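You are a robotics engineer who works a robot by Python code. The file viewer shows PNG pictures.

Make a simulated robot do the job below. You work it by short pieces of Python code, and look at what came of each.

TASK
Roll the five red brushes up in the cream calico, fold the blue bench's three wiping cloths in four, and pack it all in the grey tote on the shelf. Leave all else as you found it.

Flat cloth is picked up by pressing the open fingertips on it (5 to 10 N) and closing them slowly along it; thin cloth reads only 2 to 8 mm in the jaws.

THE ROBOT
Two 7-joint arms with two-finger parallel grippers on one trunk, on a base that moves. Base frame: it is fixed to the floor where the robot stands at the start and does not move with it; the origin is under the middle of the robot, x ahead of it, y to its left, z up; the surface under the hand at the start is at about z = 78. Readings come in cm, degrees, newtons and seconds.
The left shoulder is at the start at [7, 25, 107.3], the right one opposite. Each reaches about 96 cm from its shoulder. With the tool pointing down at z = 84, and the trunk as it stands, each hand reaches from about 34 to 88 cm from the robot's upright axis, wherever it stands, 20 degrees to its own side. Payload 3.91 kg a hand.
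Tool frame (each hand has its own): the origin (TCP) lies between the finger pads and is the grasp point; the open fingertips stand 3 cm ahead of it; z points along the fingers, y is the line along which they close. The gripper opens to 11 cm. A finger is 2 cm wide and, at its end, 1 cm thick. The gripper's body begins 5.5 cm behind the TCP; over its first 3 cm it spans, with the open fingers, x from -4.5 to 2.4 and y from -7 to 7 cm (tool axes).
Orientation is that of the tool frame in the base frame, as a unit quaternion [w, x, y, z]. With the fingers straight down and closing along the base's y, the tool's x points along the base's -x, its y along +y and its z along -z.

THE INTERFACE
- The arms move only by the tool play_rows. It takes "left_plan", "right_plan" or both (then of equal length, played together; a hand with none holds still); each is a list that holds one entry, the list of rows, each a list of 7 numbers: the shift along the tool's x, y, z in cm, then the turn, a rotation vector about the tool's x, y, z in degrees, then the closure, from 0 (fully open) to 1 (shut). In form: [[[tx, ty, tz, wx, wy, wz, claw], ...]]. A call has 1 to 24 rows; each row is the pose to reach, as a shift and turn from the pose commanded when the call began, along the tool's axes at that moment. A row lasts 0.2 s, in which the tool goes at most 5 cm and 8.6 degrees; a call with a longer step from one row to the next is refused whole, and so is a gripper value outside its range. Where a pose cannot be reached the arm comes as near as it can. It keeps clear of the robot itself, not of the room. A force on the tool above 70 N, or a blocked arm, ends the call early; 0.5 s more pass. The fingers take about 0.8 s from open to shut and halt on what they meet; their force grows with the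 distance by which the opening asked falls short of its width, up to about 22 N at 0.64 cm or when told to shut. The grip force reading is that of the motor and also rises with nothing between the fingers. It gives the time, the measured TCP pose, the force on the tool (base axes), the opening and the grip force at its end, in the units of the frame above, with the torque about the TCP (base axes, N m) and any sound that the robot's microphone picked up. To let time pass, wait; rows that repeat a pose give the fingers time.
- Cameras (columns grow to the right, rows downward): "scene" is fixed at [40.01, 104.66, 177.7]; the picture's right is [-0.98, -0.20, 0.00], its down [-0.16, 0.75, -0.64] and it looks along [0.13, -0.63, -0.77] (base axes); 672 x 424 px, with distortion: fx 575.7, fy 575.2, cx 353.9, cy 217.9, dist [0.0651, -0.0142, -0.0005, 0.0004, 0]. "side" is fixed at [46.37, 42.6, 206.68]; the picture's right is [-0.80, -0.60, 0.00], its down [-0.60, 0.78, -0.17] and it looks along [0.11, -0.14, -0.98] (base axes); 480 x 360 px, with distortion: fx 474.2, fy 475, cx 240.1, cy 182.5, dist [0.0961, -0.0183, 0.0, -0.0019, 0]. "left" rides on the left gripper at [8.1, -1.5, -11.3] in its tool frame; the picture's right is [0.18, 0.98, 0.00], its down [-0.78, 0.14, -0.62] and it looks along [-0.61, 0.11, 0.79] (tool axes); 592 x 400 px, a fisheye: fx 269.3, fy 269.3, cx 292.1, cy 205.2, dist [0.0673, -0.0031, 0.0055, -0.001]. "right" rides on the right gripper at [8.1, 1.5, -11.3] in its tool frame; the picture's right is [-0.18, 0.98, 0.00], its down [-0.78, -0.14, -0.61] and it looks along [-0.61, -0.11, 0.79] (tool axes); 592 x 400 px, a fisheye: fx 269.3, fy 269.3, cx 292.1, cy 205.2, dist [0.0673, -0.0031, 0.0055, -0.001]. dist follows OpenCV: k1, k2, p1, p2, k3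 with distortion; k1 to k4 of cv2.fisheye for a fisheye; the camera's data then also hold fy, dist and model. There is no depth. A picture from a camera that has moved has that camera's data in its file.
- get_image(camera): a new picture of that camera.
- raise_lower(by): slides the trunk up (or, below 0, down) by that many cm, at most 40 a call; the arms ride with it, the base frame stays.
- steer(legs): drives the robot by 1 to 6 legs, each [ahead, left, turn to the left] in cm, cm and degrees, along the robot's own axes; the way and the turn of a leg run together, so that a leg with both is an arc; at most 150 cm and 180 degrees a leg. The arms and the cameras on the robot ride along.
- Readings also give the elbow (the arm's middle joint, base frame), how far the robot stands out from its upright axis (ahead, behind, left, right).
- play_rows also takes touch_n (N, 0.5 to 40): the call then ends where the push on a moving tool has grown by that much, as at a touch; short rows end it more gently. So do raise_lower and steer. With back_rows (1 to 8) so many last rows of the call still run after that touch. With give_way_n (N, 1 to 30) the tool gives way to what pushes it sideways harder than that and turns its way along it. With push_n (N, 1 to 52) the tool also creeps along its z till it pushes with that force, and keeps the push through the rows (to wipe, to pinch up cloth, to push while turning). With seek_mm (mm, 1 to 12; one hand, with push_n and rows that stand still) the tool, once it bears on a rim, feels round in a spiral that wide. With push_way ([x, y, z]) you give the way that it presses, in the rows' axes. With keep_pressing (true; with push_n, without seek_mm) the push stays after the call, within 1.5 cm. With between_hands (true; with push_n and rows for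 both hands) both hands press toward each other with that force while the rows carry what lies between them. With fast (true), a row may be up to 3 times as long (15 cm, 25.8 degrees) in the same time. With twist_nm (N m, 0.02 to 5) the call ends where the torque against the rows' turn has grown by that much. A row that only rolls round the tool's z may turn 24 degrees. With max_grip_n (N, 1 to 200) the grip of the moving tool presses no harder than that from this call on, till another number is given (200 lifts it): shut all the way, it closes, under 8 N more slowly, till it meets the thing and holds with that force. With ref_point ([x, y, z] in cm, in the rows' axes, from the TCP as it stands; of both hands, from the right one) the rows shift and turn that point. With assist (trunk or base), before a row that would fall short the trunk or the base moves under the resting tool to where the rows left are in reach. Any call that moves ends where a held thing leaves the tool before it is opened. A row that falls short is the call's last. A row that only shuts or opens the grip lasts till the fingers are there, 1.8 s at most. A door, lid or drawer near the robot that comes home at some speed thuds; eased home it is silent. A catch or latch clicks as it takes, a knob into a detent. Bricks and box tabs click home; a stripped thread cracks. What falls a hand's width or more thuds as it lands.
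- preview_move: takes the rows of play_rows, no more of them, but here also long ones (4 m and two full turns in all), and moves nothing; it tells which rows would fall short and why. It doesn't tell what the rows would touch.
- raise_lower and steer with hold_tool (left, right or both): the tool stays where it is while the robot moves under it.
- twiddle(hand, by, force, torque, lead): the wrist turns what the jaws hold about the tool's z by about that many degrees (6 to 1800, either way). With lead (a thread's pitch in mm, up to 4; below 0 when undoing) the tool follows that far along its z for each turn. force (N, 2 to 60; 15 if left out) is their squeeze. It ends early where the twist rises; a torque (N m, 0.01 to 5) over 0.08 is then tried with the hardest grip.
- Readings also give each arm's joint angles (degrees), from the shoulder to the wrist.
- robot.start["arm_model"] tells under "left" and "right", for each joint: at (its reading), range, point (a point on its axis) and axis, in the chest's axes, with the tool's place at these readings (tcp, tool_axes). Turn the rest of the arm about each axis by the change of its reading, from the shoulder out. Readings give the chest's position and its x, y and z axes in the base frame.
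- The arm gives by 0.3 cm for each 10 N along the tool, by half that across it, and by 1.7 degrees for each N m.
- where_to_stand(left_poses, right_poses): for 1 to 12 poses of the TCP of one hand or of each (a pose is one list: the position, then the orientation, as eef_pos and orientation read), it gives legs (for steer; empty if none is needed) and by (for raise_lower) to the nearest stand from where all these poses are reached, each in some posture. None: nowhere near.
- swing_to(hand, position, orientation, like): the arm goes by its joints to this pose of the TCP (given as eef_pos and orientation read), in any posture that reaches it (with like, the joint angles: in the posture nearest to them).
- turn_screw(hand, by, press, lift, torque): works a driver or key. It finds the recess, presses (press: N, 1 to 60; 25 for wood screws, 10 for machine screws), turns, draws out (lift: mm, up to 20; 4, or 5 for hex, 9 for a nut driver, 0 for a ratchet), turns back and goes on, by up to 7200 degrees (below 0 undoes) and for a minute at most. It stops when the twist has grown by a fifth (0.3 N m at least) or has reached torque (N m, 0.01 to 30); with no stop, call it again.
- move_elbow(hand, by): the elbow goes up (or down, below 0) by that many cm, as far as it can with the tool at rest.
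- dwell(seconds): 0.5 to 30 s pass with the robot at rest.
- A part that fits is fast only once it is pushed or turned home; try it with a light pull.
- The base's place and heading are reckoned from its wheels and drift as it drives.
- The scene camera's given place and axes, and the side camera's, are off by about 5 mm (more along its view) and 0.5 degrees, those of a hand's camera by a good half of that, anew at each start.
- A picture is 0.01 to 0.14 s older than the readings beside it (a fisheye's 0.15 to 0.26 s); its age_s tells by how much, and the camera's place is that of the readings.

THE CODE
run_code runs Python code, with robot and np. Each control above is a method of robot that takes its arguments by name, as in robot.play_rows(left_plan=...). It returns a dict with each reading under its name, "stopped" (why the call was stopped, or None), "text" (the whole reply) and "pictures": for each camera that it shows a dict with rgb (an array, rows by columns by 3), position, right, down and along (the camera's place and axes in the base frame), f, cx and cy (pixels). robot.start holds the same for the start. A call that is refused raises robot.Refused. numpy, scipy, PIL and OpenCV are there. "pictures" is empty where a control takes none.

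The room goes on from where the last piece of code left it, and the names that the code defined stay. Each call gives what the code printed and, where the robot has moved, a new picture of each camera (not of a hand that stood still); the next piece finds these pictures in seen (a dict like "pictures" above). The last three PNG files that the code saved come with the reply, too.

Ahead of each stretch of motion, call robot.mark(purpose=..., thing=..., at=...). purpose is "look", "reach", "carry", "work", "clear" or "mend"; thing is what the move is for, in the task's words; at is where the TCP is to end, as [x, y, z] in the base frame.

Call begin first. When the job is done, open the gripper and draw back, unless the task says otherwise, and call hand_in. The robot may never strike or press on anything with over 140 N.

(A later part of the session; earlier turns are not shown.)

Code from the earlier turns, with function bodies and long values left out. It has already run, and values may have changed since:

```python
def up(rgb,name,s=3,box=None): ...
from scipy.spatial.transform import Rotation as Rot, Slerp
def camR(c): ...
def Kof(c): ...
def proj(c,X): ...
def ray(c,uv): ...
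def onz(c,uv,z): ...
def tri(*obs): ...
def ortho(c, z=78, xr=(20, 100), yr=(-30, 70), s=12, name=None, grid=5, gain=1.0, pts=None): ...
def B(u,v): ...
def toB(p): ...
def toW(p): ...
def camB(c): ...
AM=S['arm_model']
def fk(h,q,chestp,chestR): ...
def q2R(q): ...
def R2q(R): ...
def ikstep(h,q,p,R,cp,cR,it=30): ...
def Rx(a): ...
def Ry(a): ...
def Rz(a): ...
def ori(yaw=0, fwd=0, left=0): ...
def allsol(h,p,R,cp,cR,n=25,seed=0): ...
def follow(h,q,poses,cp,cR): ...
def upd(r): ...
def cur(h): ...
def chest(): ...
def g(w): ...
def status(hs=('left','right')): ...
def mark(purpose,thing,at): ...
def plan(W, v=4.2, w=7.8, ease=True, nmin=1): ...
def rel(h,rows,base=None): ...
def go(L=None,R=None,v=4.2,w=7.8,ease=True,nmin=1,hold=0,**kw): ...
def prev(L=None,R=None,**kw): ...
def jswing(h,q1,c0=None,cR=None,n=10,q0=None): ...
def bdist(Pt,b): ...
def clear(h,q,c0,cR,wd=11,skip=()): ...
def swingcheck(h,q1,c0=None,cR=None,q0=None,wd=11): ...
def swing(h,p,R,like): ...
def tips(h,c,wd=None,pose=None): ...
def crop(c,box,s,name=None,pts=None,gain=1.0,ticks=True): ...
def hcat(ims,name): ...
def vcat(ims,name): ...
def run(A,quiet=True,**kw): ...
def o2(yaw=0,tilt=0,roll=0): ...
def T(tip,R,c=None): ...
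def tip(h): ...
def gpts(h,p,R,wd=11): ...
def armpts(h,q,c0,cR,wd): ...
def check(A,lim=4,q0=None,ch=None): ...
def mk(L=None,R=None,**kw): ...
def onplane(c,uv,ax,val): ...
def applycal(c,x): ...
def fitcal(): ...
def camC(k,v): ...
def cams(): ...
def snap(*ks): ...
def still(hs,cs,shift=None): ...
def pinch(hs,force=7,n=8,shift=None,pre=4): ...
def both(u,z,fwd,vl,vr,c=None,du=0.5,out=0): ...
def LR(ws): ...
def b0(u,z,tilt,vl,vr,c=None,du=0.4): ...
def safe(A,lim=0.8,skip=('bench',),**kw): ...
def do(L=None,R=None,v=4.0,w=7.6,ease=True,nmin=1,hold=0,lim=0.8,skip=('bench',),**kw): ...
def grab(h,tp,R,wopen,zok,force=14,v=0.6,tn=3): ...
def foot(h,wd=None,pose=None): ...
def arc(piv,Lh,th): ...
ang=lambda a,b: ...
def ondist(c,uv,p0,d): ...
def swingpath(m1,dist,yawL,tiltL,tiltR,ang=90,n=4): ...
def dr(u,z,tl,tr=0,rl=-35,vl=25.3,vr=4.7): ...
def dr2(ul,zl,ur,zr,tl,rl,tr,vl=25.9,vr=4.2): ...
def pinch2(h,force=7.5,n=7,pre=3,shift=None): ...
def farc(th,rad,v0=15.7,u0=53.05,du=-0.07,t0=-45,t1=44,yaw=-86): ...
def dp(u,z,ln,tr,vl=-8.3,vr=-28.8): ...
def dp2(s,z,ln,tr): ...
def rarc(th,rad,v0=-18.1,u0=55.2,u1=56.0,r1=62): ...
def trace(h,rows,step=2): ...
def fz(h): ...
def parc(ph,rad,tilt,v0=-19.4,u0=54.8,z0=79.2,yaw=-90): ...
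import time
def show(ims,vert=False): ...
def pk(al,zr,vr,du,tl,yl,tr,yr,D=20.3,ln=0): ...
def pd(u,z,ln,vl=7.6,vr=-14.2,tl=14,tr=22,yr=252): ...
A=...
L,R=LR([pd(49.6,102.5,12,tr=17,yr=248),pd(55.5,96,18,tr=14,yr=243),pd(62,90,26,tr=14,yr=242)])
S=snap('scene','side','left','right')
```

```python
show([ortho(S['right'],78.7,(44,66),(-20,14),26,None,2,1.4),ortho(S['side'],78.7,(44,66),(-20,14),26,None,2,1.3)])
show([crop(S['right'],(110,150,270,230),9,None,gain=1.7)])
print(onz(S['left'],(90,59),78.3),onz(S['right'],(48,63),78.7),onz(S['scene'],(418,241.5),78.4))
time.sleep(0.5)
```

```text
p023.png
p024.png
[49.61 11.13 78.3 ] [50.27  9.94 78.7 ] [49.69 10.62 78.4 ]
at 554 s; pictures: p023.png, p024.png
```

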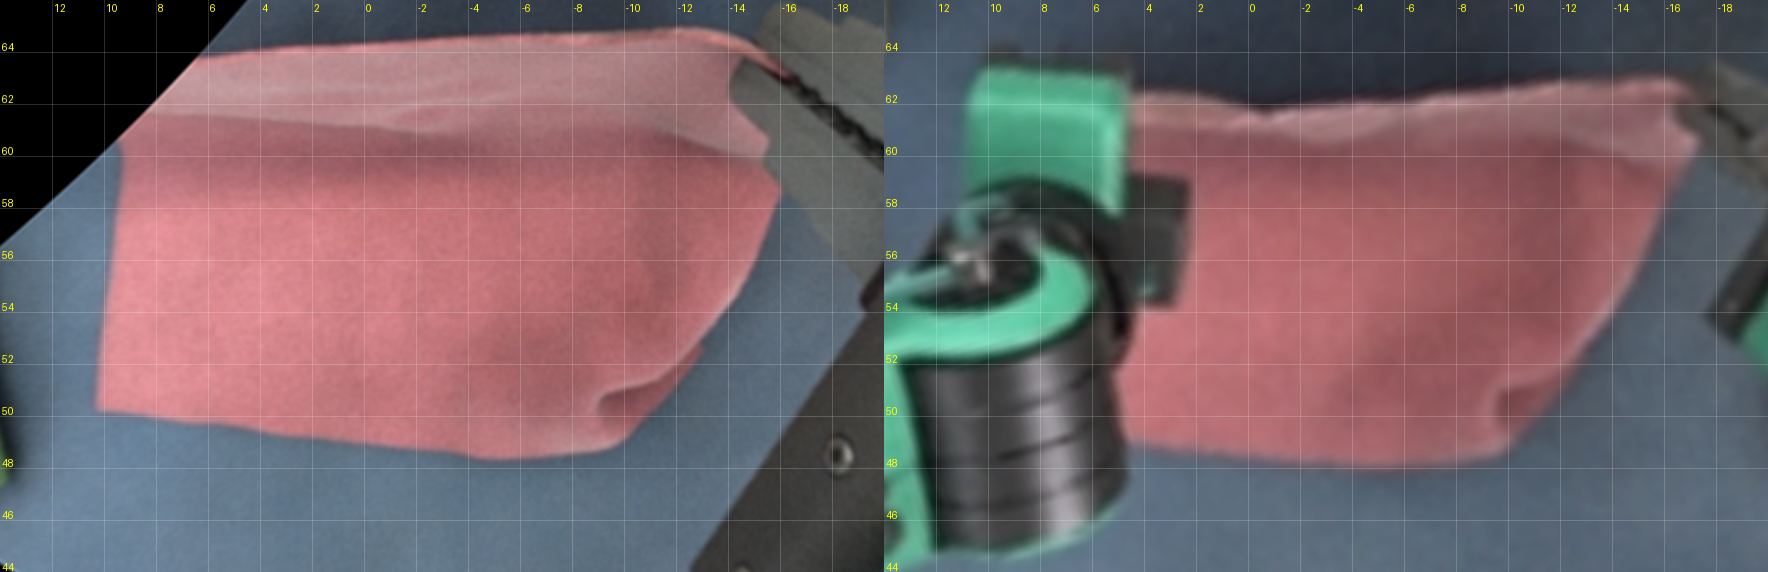

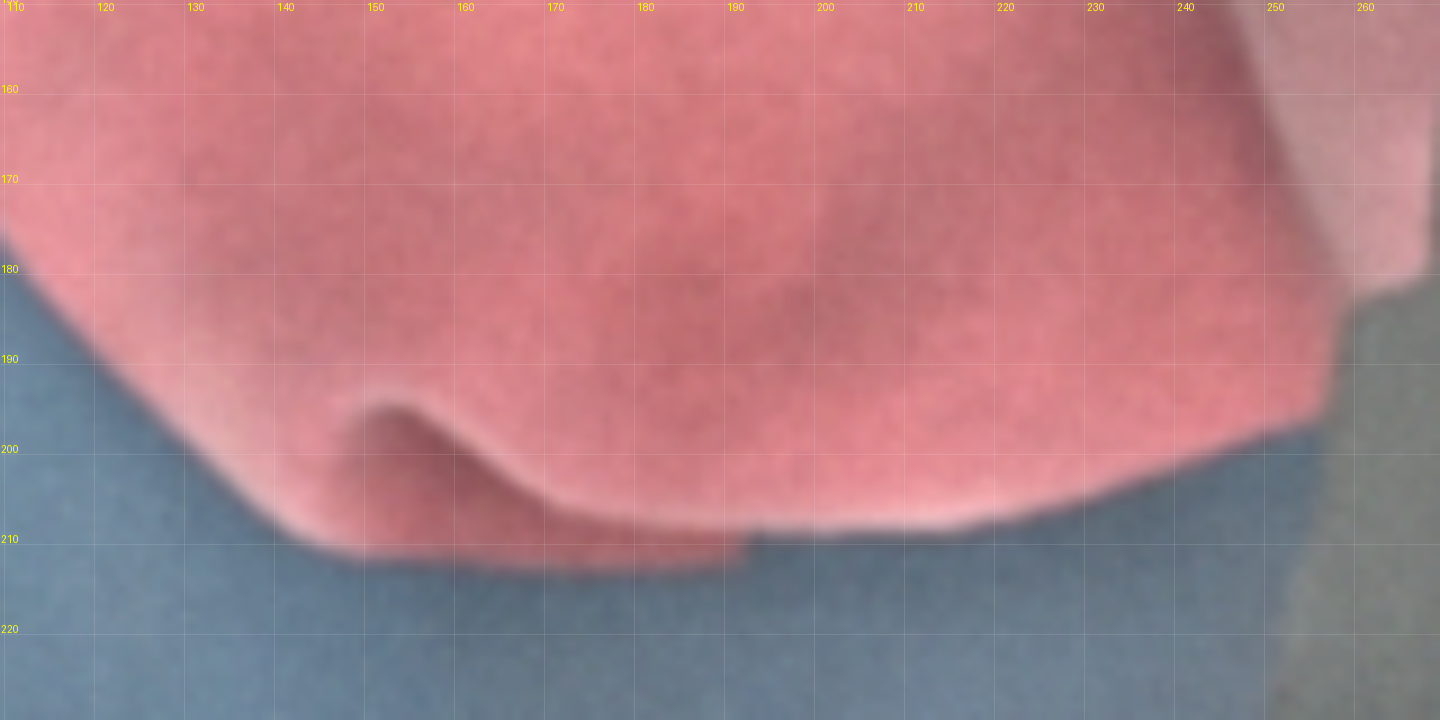

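```python
L,R=LR([pd(67.5,88,38,tr=14,yr=243),pd(72.8,87,46,tr=14,yr=244)])
mark('work','fold pink wiping cloth: draw its tucked corner out',(70.5,-3.3,89))
r=do(L,R,v=1.8); status()
S=snap('scene','side','left','right')
show([ortho(S['right'],78.7,(46,74),(-20,14),22,None,2,1.5),ortho(S['side'],78.7,(46,74),(-20,14),22,None,2,1.3)])
time.sleep(0.5)
```

```text
OK rows 7 arm-arm 15.1 {} [] [] {'left': [100, 43, -111, 113, 44, -50, -3], 'right': [76, 38, -81, 110, 40, -66, -172]}
left p [70.32  8.28 88.98] z [ 0.7  -0.24 -0.68] x [ 0.17  0.97 -0.17] w 0.19 gf 21.9 F [-0.  -0.1  0.4] q [ 100   43 -111  113   44  -50   -3] elb [ 42.  45. 112.]
right p [ 70.69 -14.91  89.12] z [ 0.7   0.24 -0.67] x [0.15 0.87 0.47] w 0.21 gf 8.6 F [-0.7 -0.1  1.7] q [  75   38  -80  111   40  -67 -172] elb [ 43. -54.  99.]
t 556.0 stopped None chest [  5.1  -5.2 107.4]
p025.png
at 556 s; pictures: scene, right, left, side, p025.png
```

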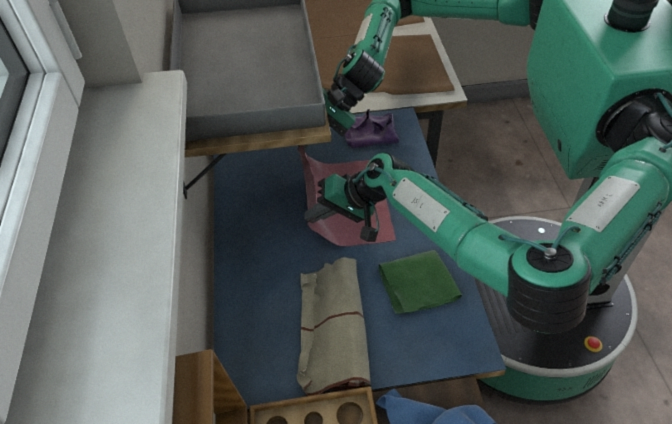

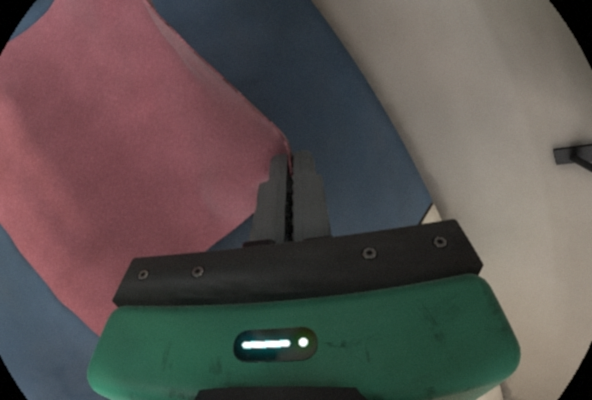

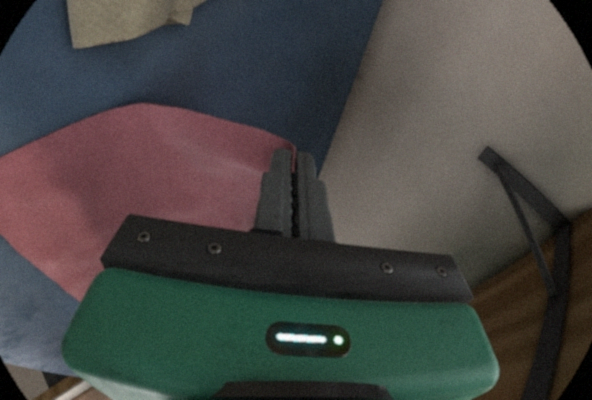

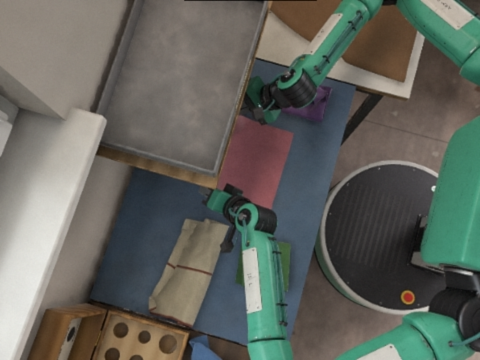

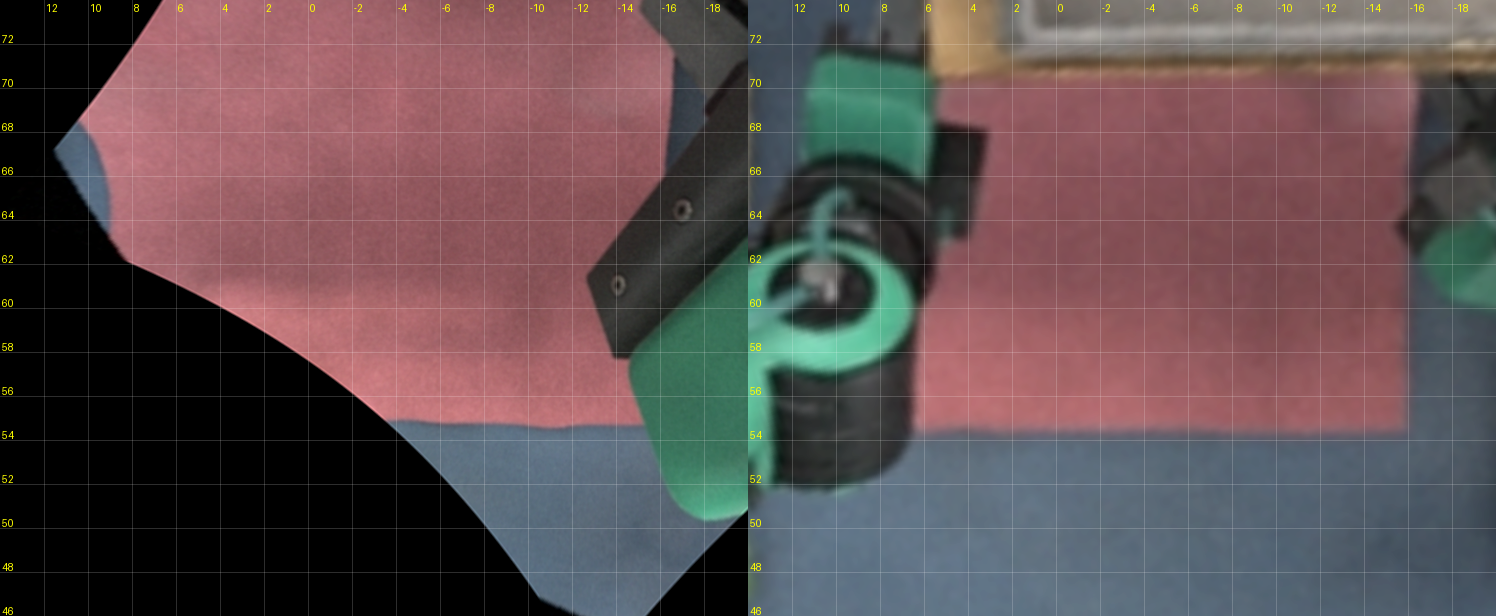

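```python
print(onz(S['scene'],(396,240),78.4),onz(S['side'],(293.5,133),78.4))
kw=dict(tr=14,yr=244,vl=7.8,vr=-14.1)
L,R=LR([pd(67,87.6,42,**kw),pd(61.2,85.4,42,**kw),pd(56.7,80.6,45,**kw)])
mark('work','fold pink wiping cloth in half',(54.4,-3.2,82.7))
r=do(L,R,v=1.8); status()
S=snap('scene','side','left','right')
show([ortho(S['scene'],79,(46,74),(-20,14),22,None,2,1.5),ortho(S['side'],79,(46,74),(-20,14),22,None,2,1.3)])
show([crop(S['left'],(130,40,460,260),2.8,None,gain=1.5),crop(S['right'],(130,0,460,260),2.8,None,gain=1.5)])
time.sleep(0.5)
```

```text
[54.33  9.53 78.4 ] [ 54.38 -15.94  78.4 ]
NOT OK rows 12 arm-arm 15.1 {('right', 'white'): (0.6, 11, 38)} [] [] {'left': [91, 49, -115, 137, 23, -65, 14], 'right': [46, 39, -66, 134, 20, -84, -171]}
Traceback (most recent call last):
  File "code211", line 5, in <module>
    r=do(L,R,v=1.8); status()
  File "code52", line 26, in do
    if not safe(A,lim,skip): raise RuntimeError('path check failed')
                             ^^^^^^^^^^^^^^^^^^^^^^^^^^^^^^^^^^^^^^^
RuntimeError: path check failed
at 556 s; pictures: none, as the robot has not moved
```

```python
kw=dict(tr=14,yr=236,vl=7.8,vr=-14.1)
L,R=LR([pd(67,87.6,40,**kw),pd(61.2,85.4,36,**kw),pd(56.7,80.5,36,**kw)])
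A=mk(L,R,v=1.8); ok=safe(A,2.5); trace('right',A['right'],4)
if ok:
    r=run(A); status()
    S=snap('scene','side','left','right')
    show([ortho(S['scene'],79,(46,74),(-20,14),22,None,2,1.5),ortho(S['side'],79,(46,74),(-20,14),22,None,2,1.3)])
    show([crop(S['left'],(130,40,460,260),2.8,None,gain=1.5),crop(S['right'],(130,0,460,260),2.8,None,gain=1.5)])
    time.sleep(0.5)
```

```text
NOT OK rows 12 arm-arm 15.2 {('right', 'white'): (-2.1, 11, 38)} [] [] {'left': [95, 48, -115, 134, 38, -60, 9], 'right': [42, 35, -55, 131, 31, -90, -170]}
0 tip [ 71.8 -14.2  87.3] elb [ 43.1 -53.6  98.3] wr [ 56.7 -19.4 102.4] [  73   38  -77  112   40  -69 -172] 0.0
4 tip [ 65.1 -14.1  87.3] elb [ 40.8 -52.1  90.3] wr [ 51.7 -19.4 103.9] [  58   35  -58  121   41  -86 -172] 0.0
8 tip [ 59.3 -14.1  83.9] elb [ 37.7 -51.8  85.6] wr [ 46.7 -19.4 101.2] [  48   34  -55  128   36  -91 -171] 0.0
11 tip [ 56.7 -14.1  80.5] elb [ 35.  -52.2  83.1] wr [ 44.2 -19.4  97.8] [  42   35  -55  131   31  -90 -170] 0.01
at 556 s; pictures: none, as the robot has not moved
```

```python
def ikstep(h,q,p,R,cp,cR,it=30):
    q=np.array(q,float); rg=np.array(AM[h]['range'])
    for _ in range(it):
        t,Rt,pts,ax=fk(h,q,cp,cR)
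        e=np.r_[p-t,20*Rot.from_matrix(R@Rt.T).as_rotvec()]
        if np.linalg.norm(e)<0.02: break
        J=np.vstack([np.cross(ax,t-pts).T,20*ax.T])
        mid=rg.mean(1); hw=(rg[:,1]-rg[:,0])/2; x=(q-mid)/hw
        d0=J.T@np.linalg.solve(J@J.T+1.0*np.eye(6),e)
        w=np.where(d0*x>0,np.clip(1-np.abs(x)**8,0.003,1),1.0)
        dq=w*(J.T@np.linalg.solve((J*w)@J.T+1.0*np.eye(6),e))
        q=np.clip(q+np.clip(np.degrees(dq),-8,8),rg[:,0],rg[:,1])
    return q,np.linalg.norm(e),pts
kw=dict(tr=14,yr=240,vl=7.8,vr=-14.1)
L,R=LR([pd(67,87.6,42,**kw),pd(61.2,85.4,40,**kw),pd(56.7,80.5,40,**kw)])
A=mk(L,R,v=1.8); ok=safe(A,2.5); trace('right',A['right'],4)
if ok:
    r=run(A); status()
    S=snap('scene','side','left','right')
    show([ortho(S['scene'],79,(46,74),(-20,14),22,None,2,1.5),ortho(S['side'],79,(46,74),(-20,14),22,None,2,1.3)])
    show([crop(S['left'],(130,40,460,260),2.8,None,gain=1.5),crop(S['right'],(130,0,460,260),2.8,None,gain=1.5)])
    time.sleep(0.5)
```

```text
OK rows 12 arm-arm 15.1 {} [] [] {'left': [93, 49, -115, 135, 31, -62, 11], 'right': [66, 43, -84, 132, 31, -78, -154]}
0 tip [ 71.8 -14.2  87.3] elb [ 43.2 -53.8  99.3] wr [ 56.6 -19.4 102.3] [  75   38  -80  112   40  -68 -171] 0.01
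4 tip [ 65.1 -14.1  87.3] elb [ 42.2 -55.2  99.1] wr [ 51.  -19.4 103.3] [  74   41  -79  122   43  -75 -163] 0.0
8 tip [ 59.3 -14.1  83.9] elb [ 40.8 -56.   97.1] wr [ 45.6 -19.4 100.3] [  70   42  -81  130   37  -78 -157] 0.0
11 tip [ 56.7 -14.1  80.5] elb [ 39.7 -56.3  95. ] wr [ 43.  -19.4  96.9] [  66   43  -84  132   31  -78 -154] 0.01
left p [54.36  8.52 82.76] z [ 0.62 -0.24 -0.74] x [ 0.16  0.97 -0.19] w 0.19 gf 22.0 F [0.3 0.1 0.7] q [  93   48 -115  136   31  -63   12] elb [ 40.  48. 108.]
right p [ 54.86 -14.91  82.72] z [ 0.63  0.25 -0.74] x [0.24 0.84 0.49] w 0.21 gf 8.8 F [-0.8 -0.5  1.6] q [  69   44  -88  133   31  -76 -152] elb [ 40. -57.  97.]
t 558.8 stopped None chest [  5.   -5.2 107.5]
p026.png
p027.png
at 559 s; pictures: scene, right, left, side, p026.png, p027.png
```

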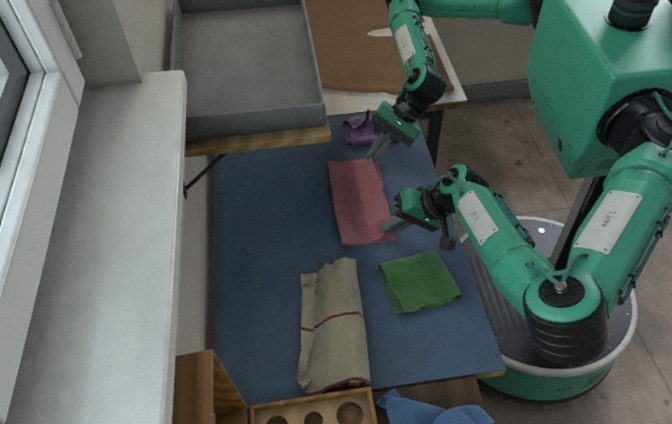

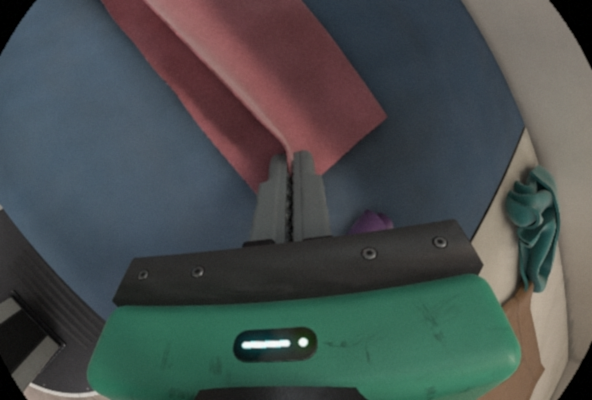

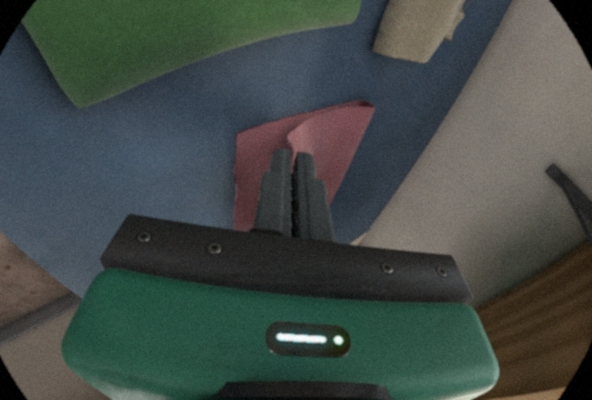

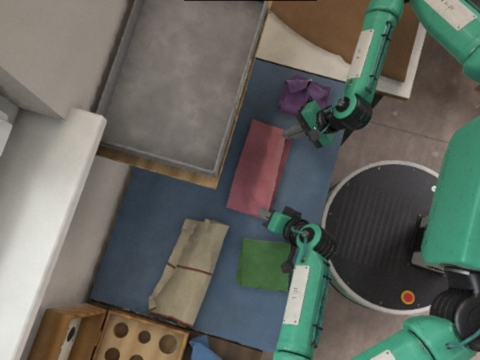

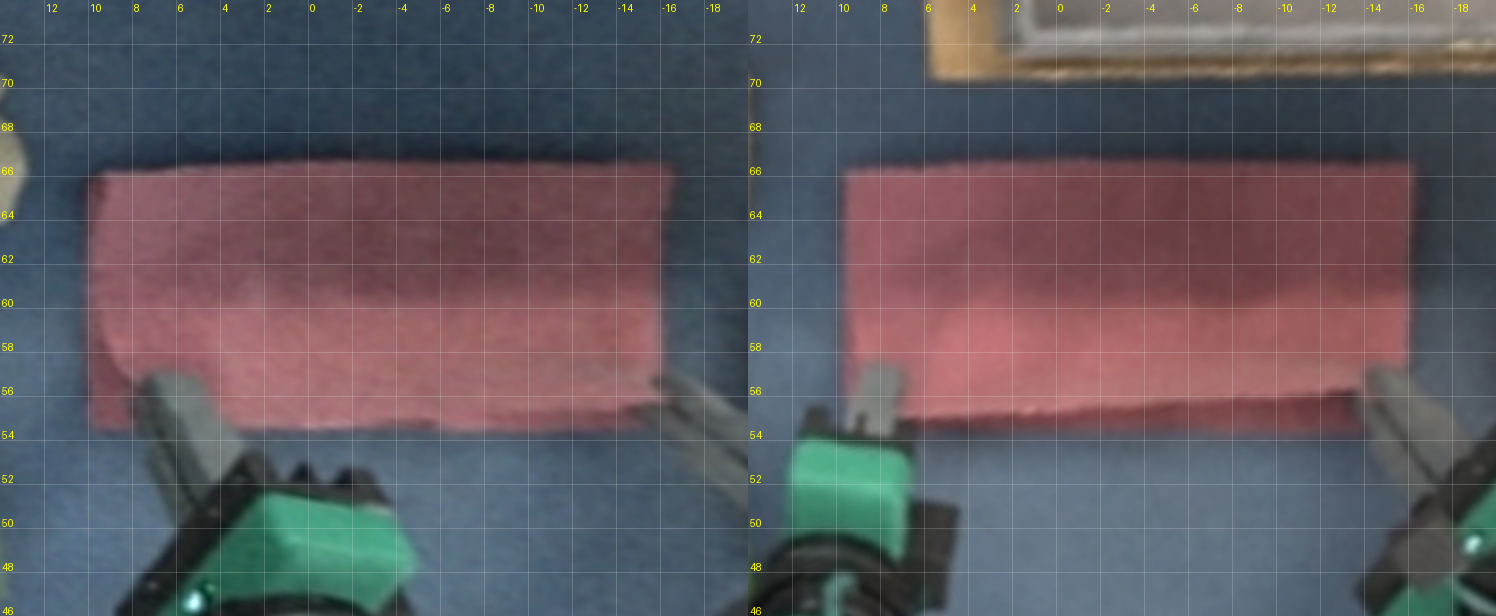

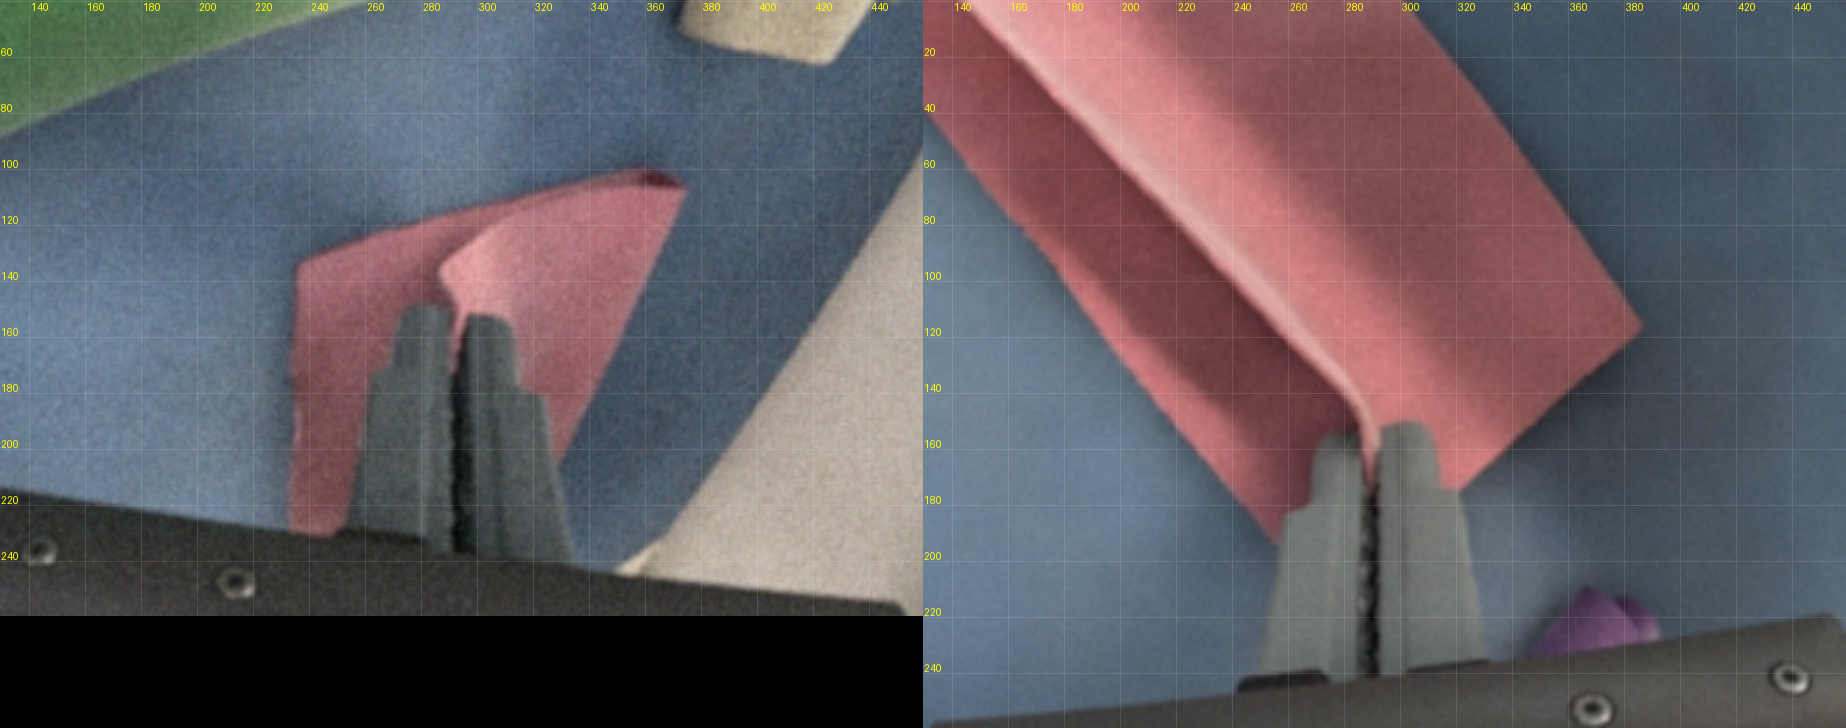

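```python
pl,Rl=cur('left'); pr,Rr=cur('right')
L=[(pl,Rl,g(2.0)),(pl-3.5*Rl[:,2]+[-0.5,0,0],Rl,g(2.2)),T((54,4,87),Ry(-28)@o2(-90,8),g(3.5)),T((57,-5,88),Ry(-12)@o2(-90,-14),g(4.6)),T((60.0,-14.6,83.2),o2(-90,-38),g(4.6))]
R=[(pr,Rr,g(2.0)),(pr-3.5*Rr[:,2]+[-0.5,0,0],Rr,g(2.2)),T((50,-25,88),Ry(-25)@Rx(14)@o2(205,0),g(3.5)),T((48,-36,90),Ry(-14)@Rx(16)@o2(140,0),g(4.2)),T((48,-38,91),Ry(-10)@Rx(22)@o2(78,0),g(4.2))]
A=mk(L,R,v=[2,2,4,4,3.5]); ok=safe(A); trace('left',A['left'],6)
# second-fold arc, checked ahead
def karc(th,rad,tilt,v0=-3.1,u0=60.0,z0=78.7,ln=0,yaw=-90):
    return T((u0,v0+rad*np.cos(np.radians(th)),z0+rad*np.sin(np.radians(th))),Ry(-ln)@o2(yaw,tilt),1.0)
L2=L+[T((60,-14.4,78.8),o2(-90,-38),g(4.6)),karc(150,11,-25,ln=5),karc(120,11,-5,ln=12),karc(90,11,25,ln=14),karc(65,11,55,ln=8),karc(48,11.3,78)]
safe(mk(L2,R,v=3))
```

```text
OK rows 26 arm-arm 8.7 {} [] [] {'left': [99, -18, -115, 62, 101, -107, -15], 'right': [72, 85, -64, 129, 103, -75, -37]}
0 tip [56.2  7.8 80.5] elb [ 39.7  48.3 108.4] wr [42.5 13.2 96.9] [  93   49 -115  135   31  -62   11] 0.0
6 tip [53.8  5.6 86.4] elb [ 41.9  45.2 114.1] wr [ 42.6   9.3 105. ] [ 103   43 -109  136   56  -69   10] 0.0
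12 tip [55.4 -0.4 87.7] elb [ 47.7  34.1 117.9] wr [ 47.9  -1.7 108.4] [ 107   24 -106  120   79  -80    7] 0.0
18 tip [57.6 -6.9 87.7] elb [ 50.4  21.4 118.2] wr [ 54.2 -14.1 108.2] [ 106    6 -107   97   95  -92   -1] 0.0
24 tip [ 59.8 -14.   83.6] elb [ 49.3   6.4 113. ] wr [ 59.6 -27.2 101.3] [ 100  -16 -114   65  101 -106  -14] 0.0
25 tip [ 60.  -14.6  83.2] elb [ 48.9   5.2 112.3] wr [ 60.  -28.1 100.5] [  99  -18 -115   62  101 -107  -15] 0.0
OK rows 43 arm-arm 8.6 {('left', 'bench'): (1.2, 42, 18)} [] [] {'left': [54, 54, -67, 103, 144, -46, -81], 'right': [72, 85, -64, 129, 103, -75, -37]}
at 559 s; pictures: none, as the robot has not moved
```

```python
mark('reach','pink wiping cloth, right end for the second fold',(60,-16.4,85.6))
r=run(A); status()
S=snap('scene','side','left','right')
show([ortho(S['scene'],78.6,(50,72),(-20,14),22,None,2,1.5),ortho(S['left'],78.4,(50,72),(-20,14),22,None,2,1.5)])
show([ortho(S['right'],78.8,(50,72),(-22,0),34,None,1,1.5),crop(S['right'],(200,20,480,240),3.4,None,gain=1.5)])
time.sleep(0.5)
```

```text
left p [ 60.09 -16.48  85.61] z [-0.    0.61 -0.79] x [-0.    0.79  0.61] w 4.6 gf 0.0 F [-0.5 -0.4  0.2] q [  98  -18 -113   62  100 -108  -14] elb [ 49.   6. 112.]
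right p [ 47.49 -39.1   93.71] z [ 0.16  0.37 -0.91] x [-0.14 -0.91 -0.4 ] w 4.09 gf 0.0 F [-0.6 -0.2  0.8] q [ 69  86 -61 130 103 -75 -37] elb [ 16. -70. 107.]
t 565.8 stopped None chest [  5.   -5.5 107.5]
p028.png
p029.png
at 566 s; pictures: scene, right, left, side, p028.png, p029.png
```

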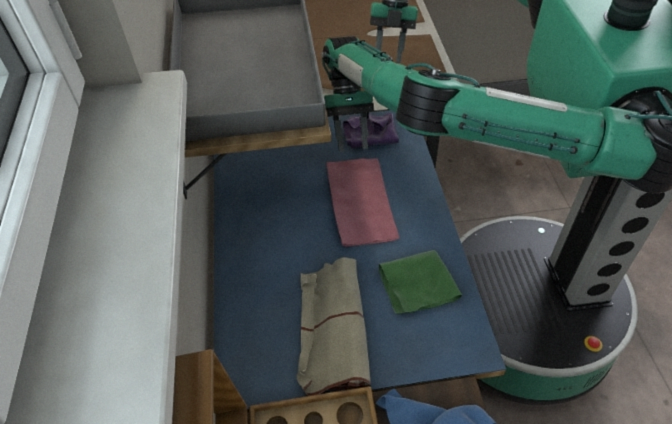

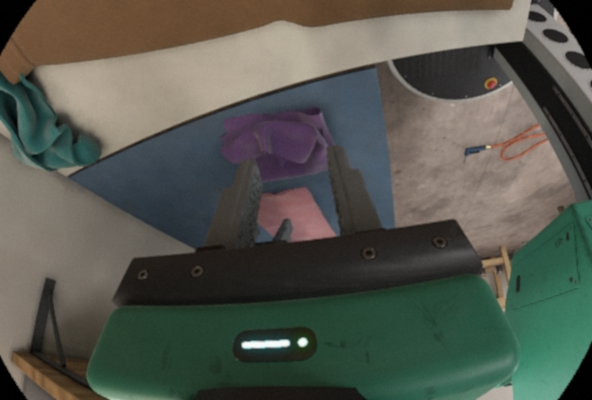

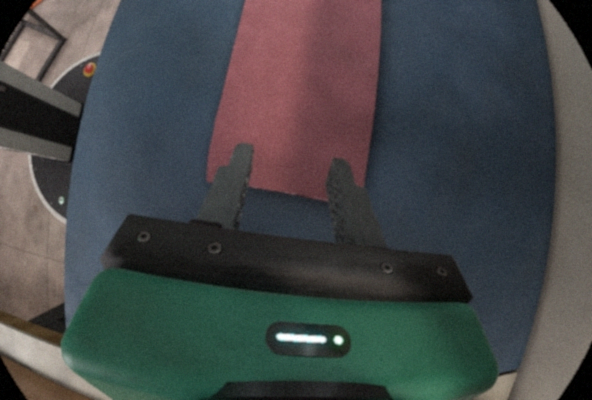

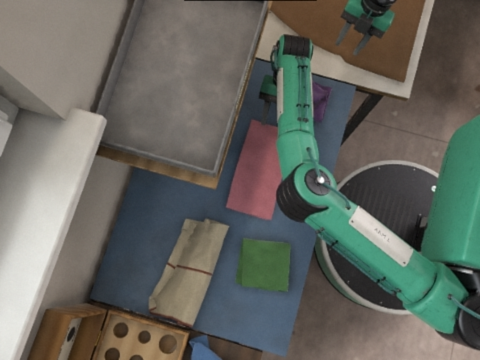

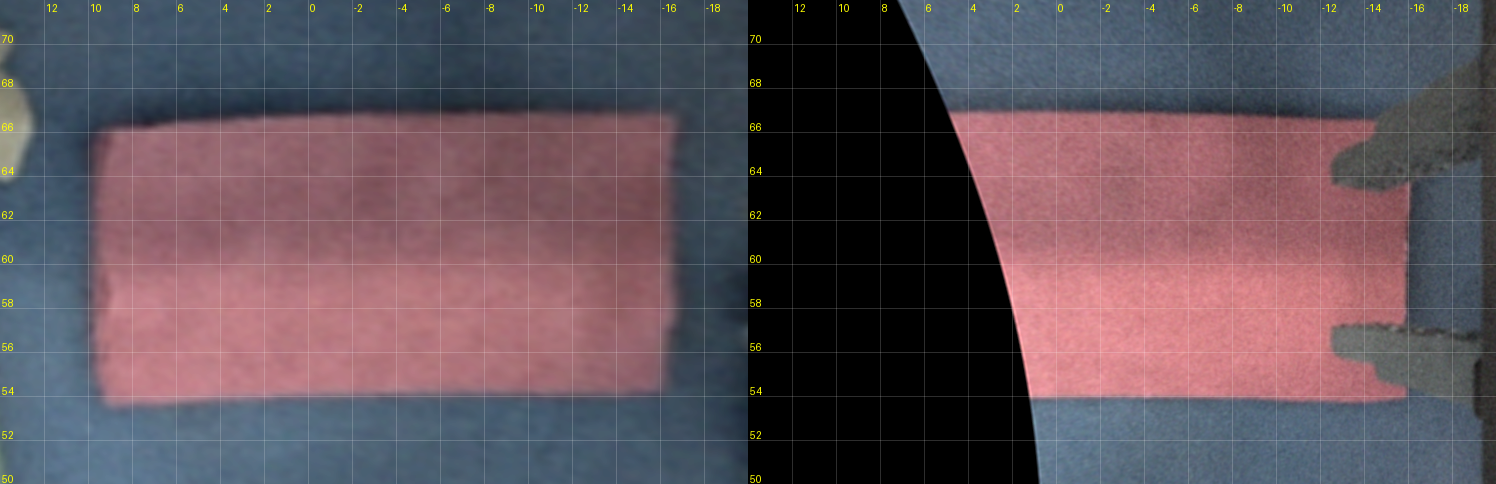

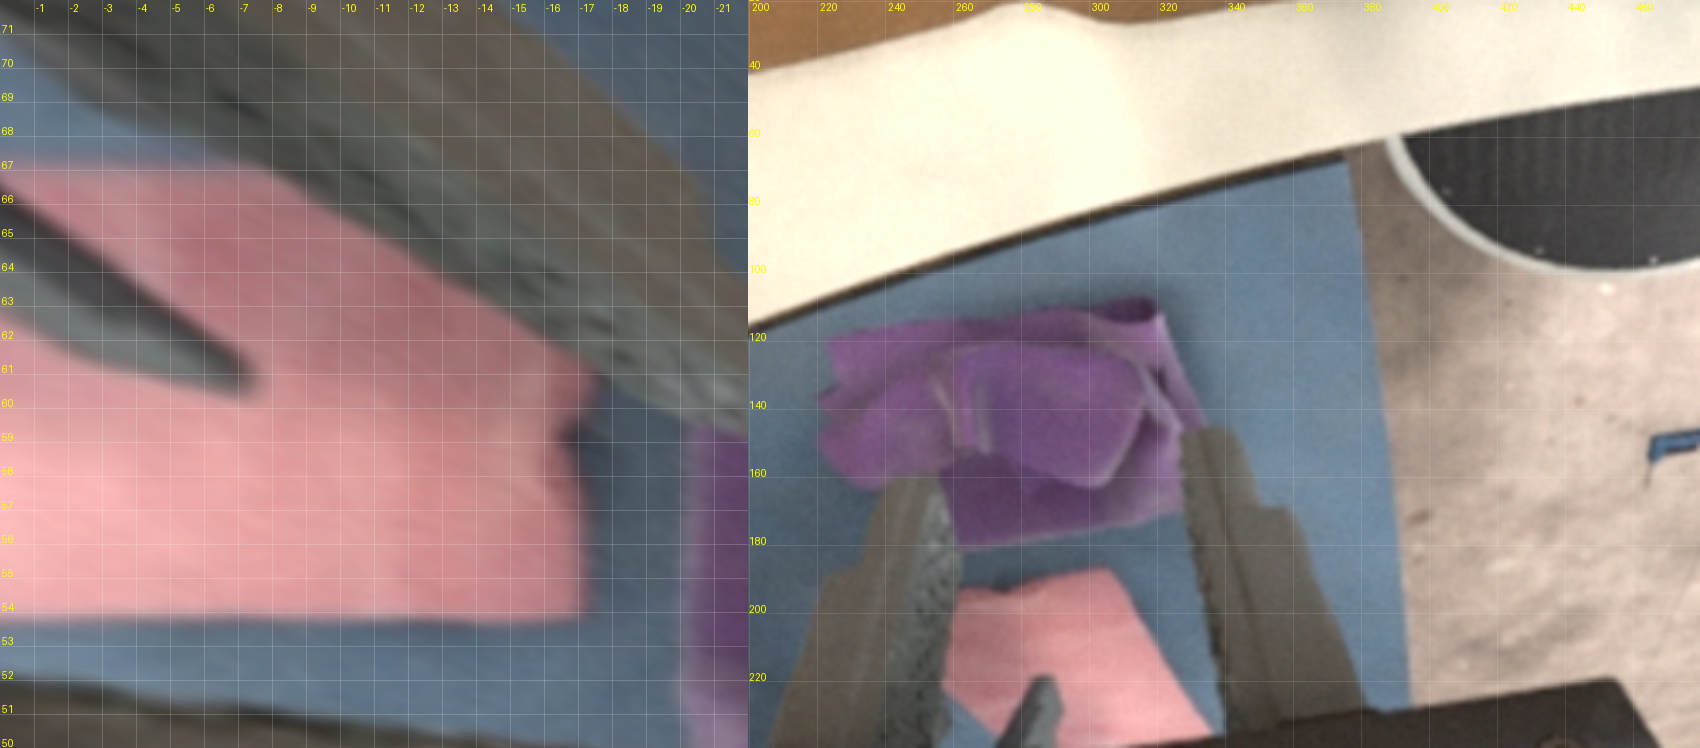

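```python
r=do([T((60.2,-14.3,79.5),o2(-90,-38),g(4.6))],None,v=2.5); status(['left'])
mark('work','pinch pink wiping cloth',(60.2,-16.1,81))
r=pinch2('left',8+max(-1,min(2,fz('left'))),8); status(['left']); print(tip('left'))
S1=snap('left','right')
mark('work','fold pink wiping cloth in four',(60.2,-14.5,86))
r=do([T((60.2,-13.0,83.2),o2(-90,-28),1.0)],None,v=2.0); status(['left'])
S=snap('scene','side','left','right')
show([crop(S1['left'],(180,60,420,250),4,None,gain=1.5),crop(S['left'],(180,60,420,250),4,None,gain=1.5)])
show([crop(S['right'],(220,140,380,250),6,None,gain=1.4),crop(S['scene'],(315,120,415,220),7,None,gain=1.5)])
time.sleep(0.5)
```

```text
OK rows 3 arm-arm 9.1 {} [] [] {'left': [95, -18, -116, 61, 98, -106, -15]}
left p [ 60.26 -16.06  81.78] z [-0.    0.62 -0.79] x [0.   0.79 0.62] w 4.6 gf 0.2 F [-0.1 -0.2  0.1] q [  94  -18 -115   61   98 -106  -14] elb [ 49.   6. 110.]
t 567.4 stopped None chest [  5.   -5.5 107.5]
left p [ 60.3  -16.05  80.99] z [-0.    0.62 -0.78] x [-0.01  0.78  0.62] w 0.61 gf 2.9 F [ 0.1 -0.6  8.3] q [  93  -18 -115   60   97 -106  -14] elb [ 49.   6. 109.]
t 576.4 stopped None chest [  5.   -5.5 107.5]
[ 60.3  -14.19  78.64]
OK rows 4 arm-arm 9.8 {} [] [] {'left': [98, -9, -109, 72, 99, -101, -12]}
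left p [ 60.12 -14.4   85.64] z [-0.    0.47 -0.88] x [0.01 0.88 0.47] w 0.23 gf 21.5 F [-0.3  0.  -0.1] q [  98   -9 -108   72   98 -102  -12] elb [ 51.  12. 112.]
t 577.6 stopped None chest [  5.   -5.5 107.5]
p030.png
p031.png
at 578 s; pictures: scene, left, side, p030.png, p031.png
```

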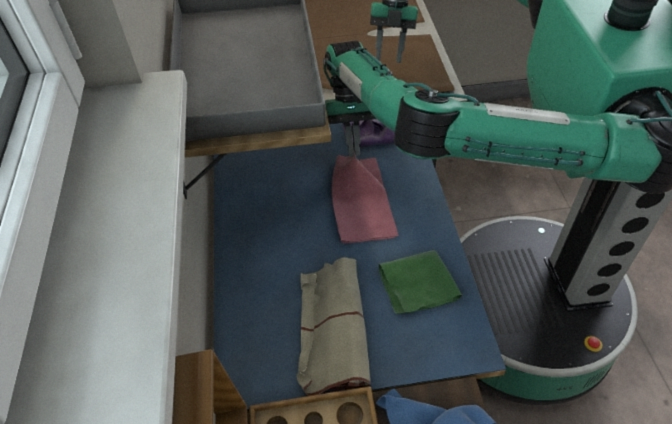

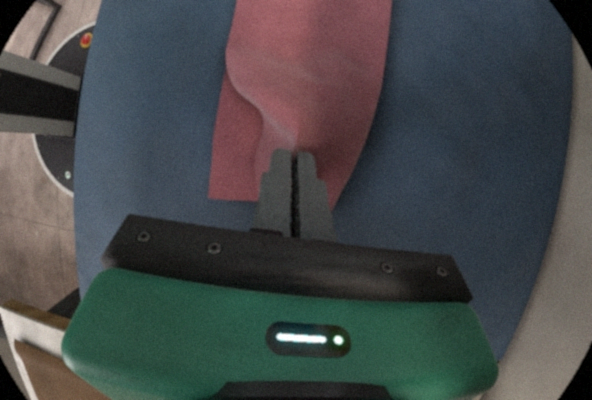

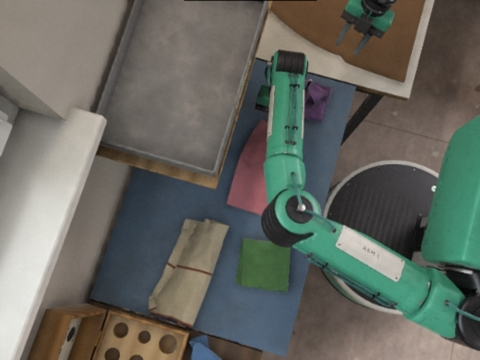

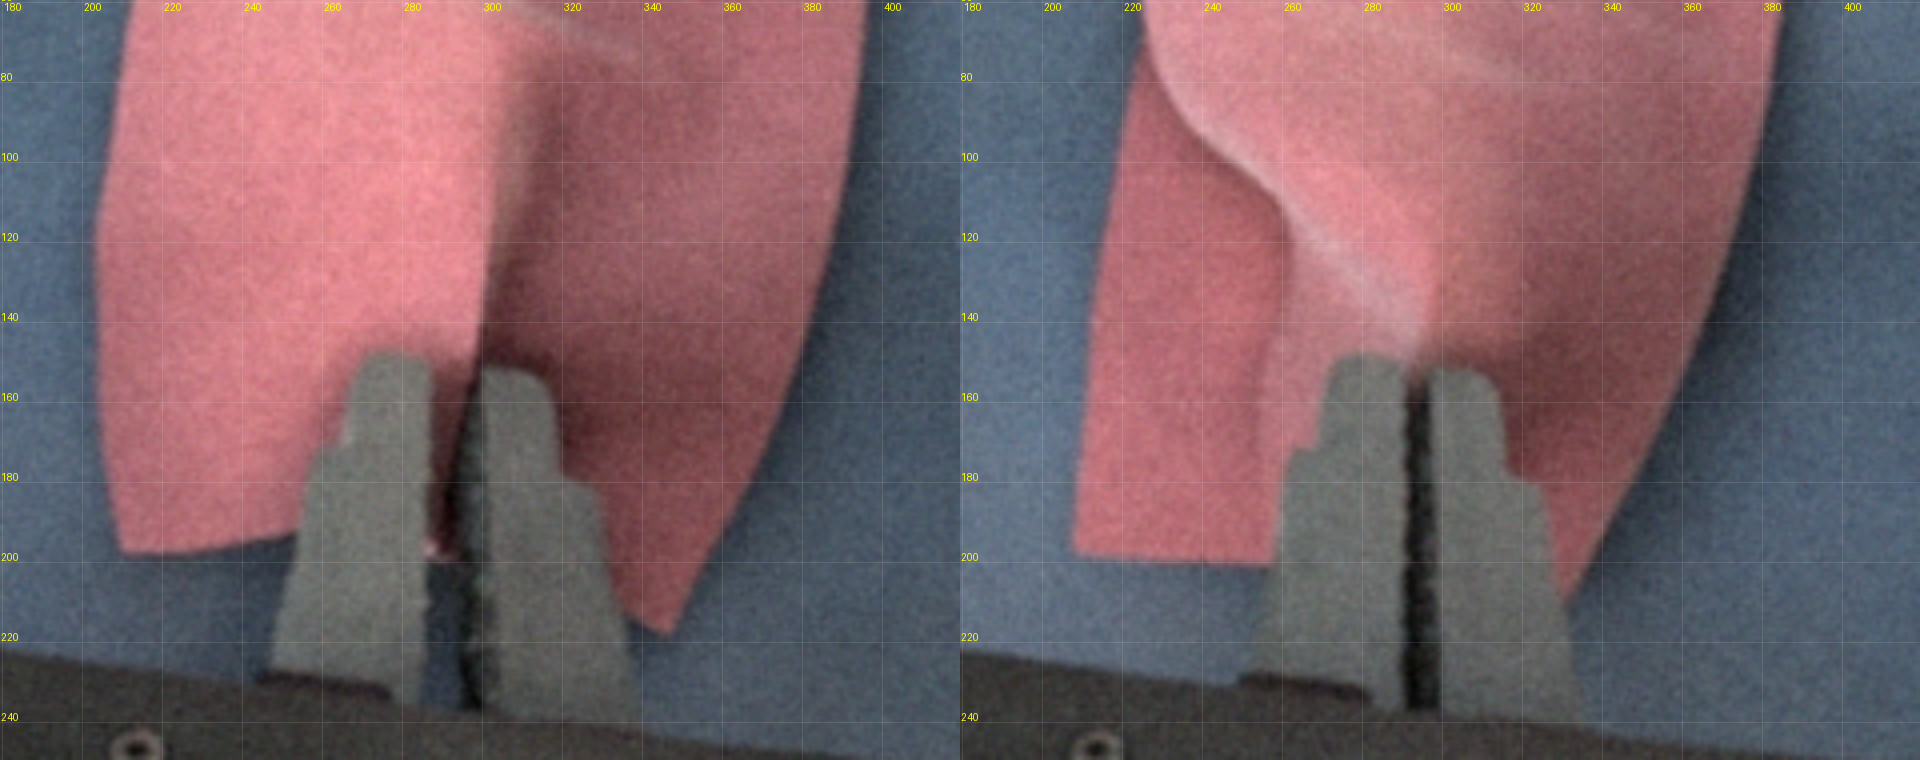

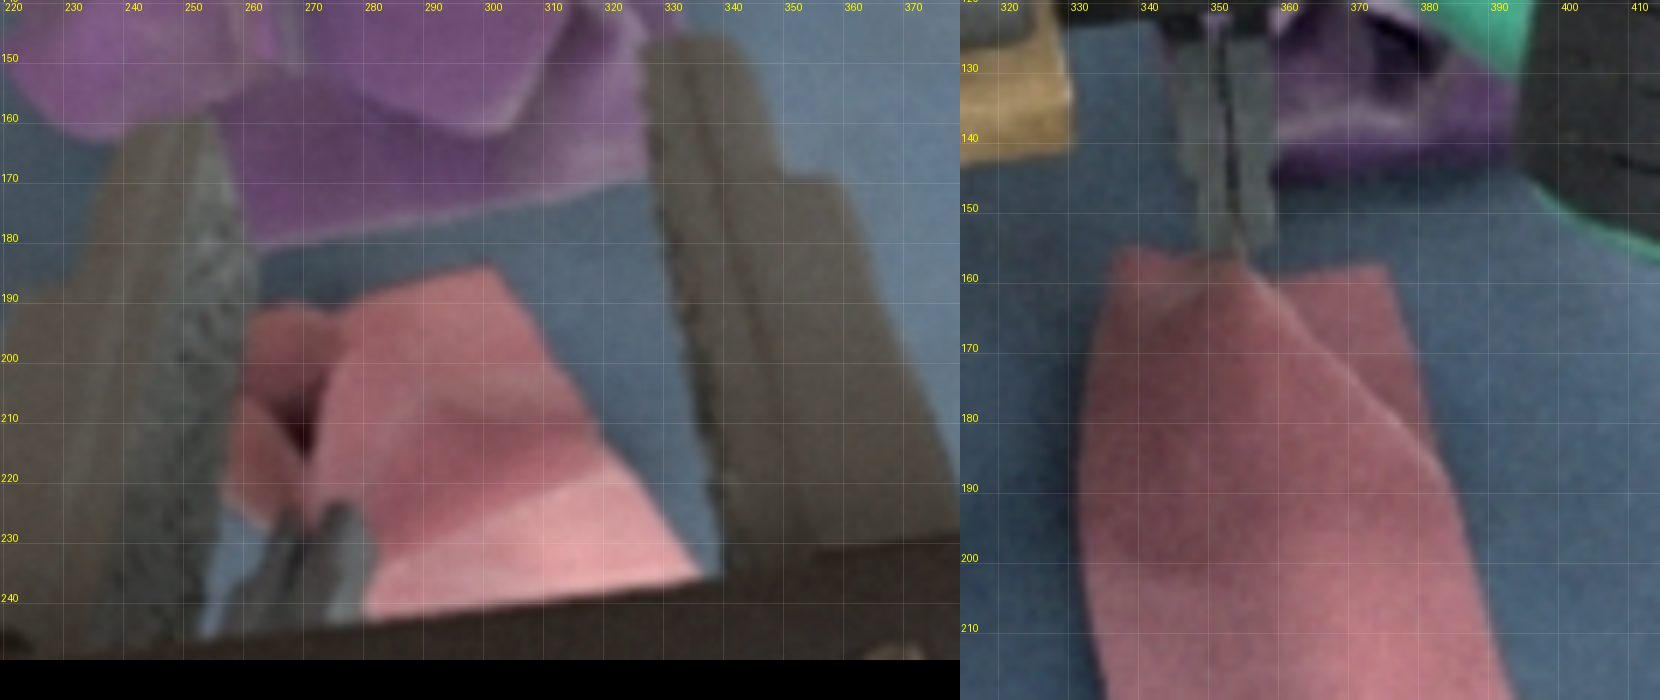

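```python
pl,Rl=cur('left'); pr,Rr=cur('right')
L=[T((59.6,-13.6,82),o2(-90,-28),1.0),T((59.6,-13.6,82),o2(-90,-28),g(3.5)),T((57,-8,88),Ry(-8)@o2(-90,-12),g(4.5)),T((52,8,90),Ry(-10)@o2(-90,22),g(5)),T((50,20,90),o2(-90,50),g(5)),T((50,21,90),o2(-90,55),g(5))]
R=[(pr,Rr,None),(pr,Rr,None),T((49,-34,91),Ry(-12)@Rx(22)@o2(80,0),g(4.2)),T((54,-18,88),Ry(-18)@Rx(22)@o2(86,0),g(4)),T((61,0,84),Ry(-12)@Rx(20)@o2(90,0),g(3.9)),T((64.8,8.0,81.2),o2(90,14),g(3.9))]
A=mk(L,R,v=[1.5,1,4,4,4,3]); ok=safe(A,1.5); trace('right',A['right'],5)
if ok:
    mark('mend','pink wiping cloth: take the folded corner of its left end',(64.8,7.3,84.1))
    r=run(A); status()
    S=snap('scene','side','left','right')
    show([ortho(S['scene'],78.6,(50,72),(-20,14),22,None,2,1.5),ortho(S['right'],78.8,(56,72),(0,14),32,None,1,1.5),crop(S['right'],(180,80,420,250),3,None,gain=1.5)])
    time.sleep(0.5)
```

```text
OK rows 19 arm-arm 12.3 {('right', 'shelf'): (1.5, 18, 30)} [] [] {'left': [84, 83, -91, 118, 138, -58, -74], 'right': [76, 3, -77, 76, 78, -85, -20]}
0 tip [ 48.  -38.   90.9] elb [ 16.9 -70.4 106.2] wr [ 44.5 -46.2 111. ] [ 69  85 -61 130 103 -75 -36] 0.0
5 tip [ 49.6 -31.7  90.8] elb [ 23.  -69.  104.1] wr [ 45.  -40.  110.7] [ 70  75 -62 132  94 -75 -28] 0.0
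10 tip [ 55.3 -14.2  87.2] elb [ 40.3 -57.2  98.6] wr [ 49.4 -22.3 106.8] [ 72  44 -70 126  72 -78 -12] 0.0
15 tip [62.1  2.5 83.2] elb [ 49.4 -39.7  97.4] wr [ 58.9  -4.5 103.9] [ 75  16 -77  97  72 -81 -14] 0.0
18 tip [64.8  8.  81.2] elb [ 50.6 -31.2  98.1] wr [ 64.8   2.7 102.5] [ 76   3 -77  76  78 -85 -20] 0.0
left p [50.01 23.56 91.59] z [ 0.   -0.82 -0.57] x [-0.01  0.57 -0.82] w 5.02 gf 0.0 F [ 0.  -0.2  0.5] q [ 83  83 -90 119 138 -57 -72] elb [ 19.  59. 107.]
right p [64.85  7.33 84.04] z [ 0.    0.24 -0.97] x [ 0.   -0.97 -0.24] w 4.09 gf 0.0 F [-0.4 -0.7  0.5] q [ 76   4 -78  78  79 -84 -19] elb [ 51. -32.  99.]
t 582.5 stopped None chest [  5.1  -5.  107.5]
p032.png
at 582 s; pictures: scene, right, left, side, p032.png
```

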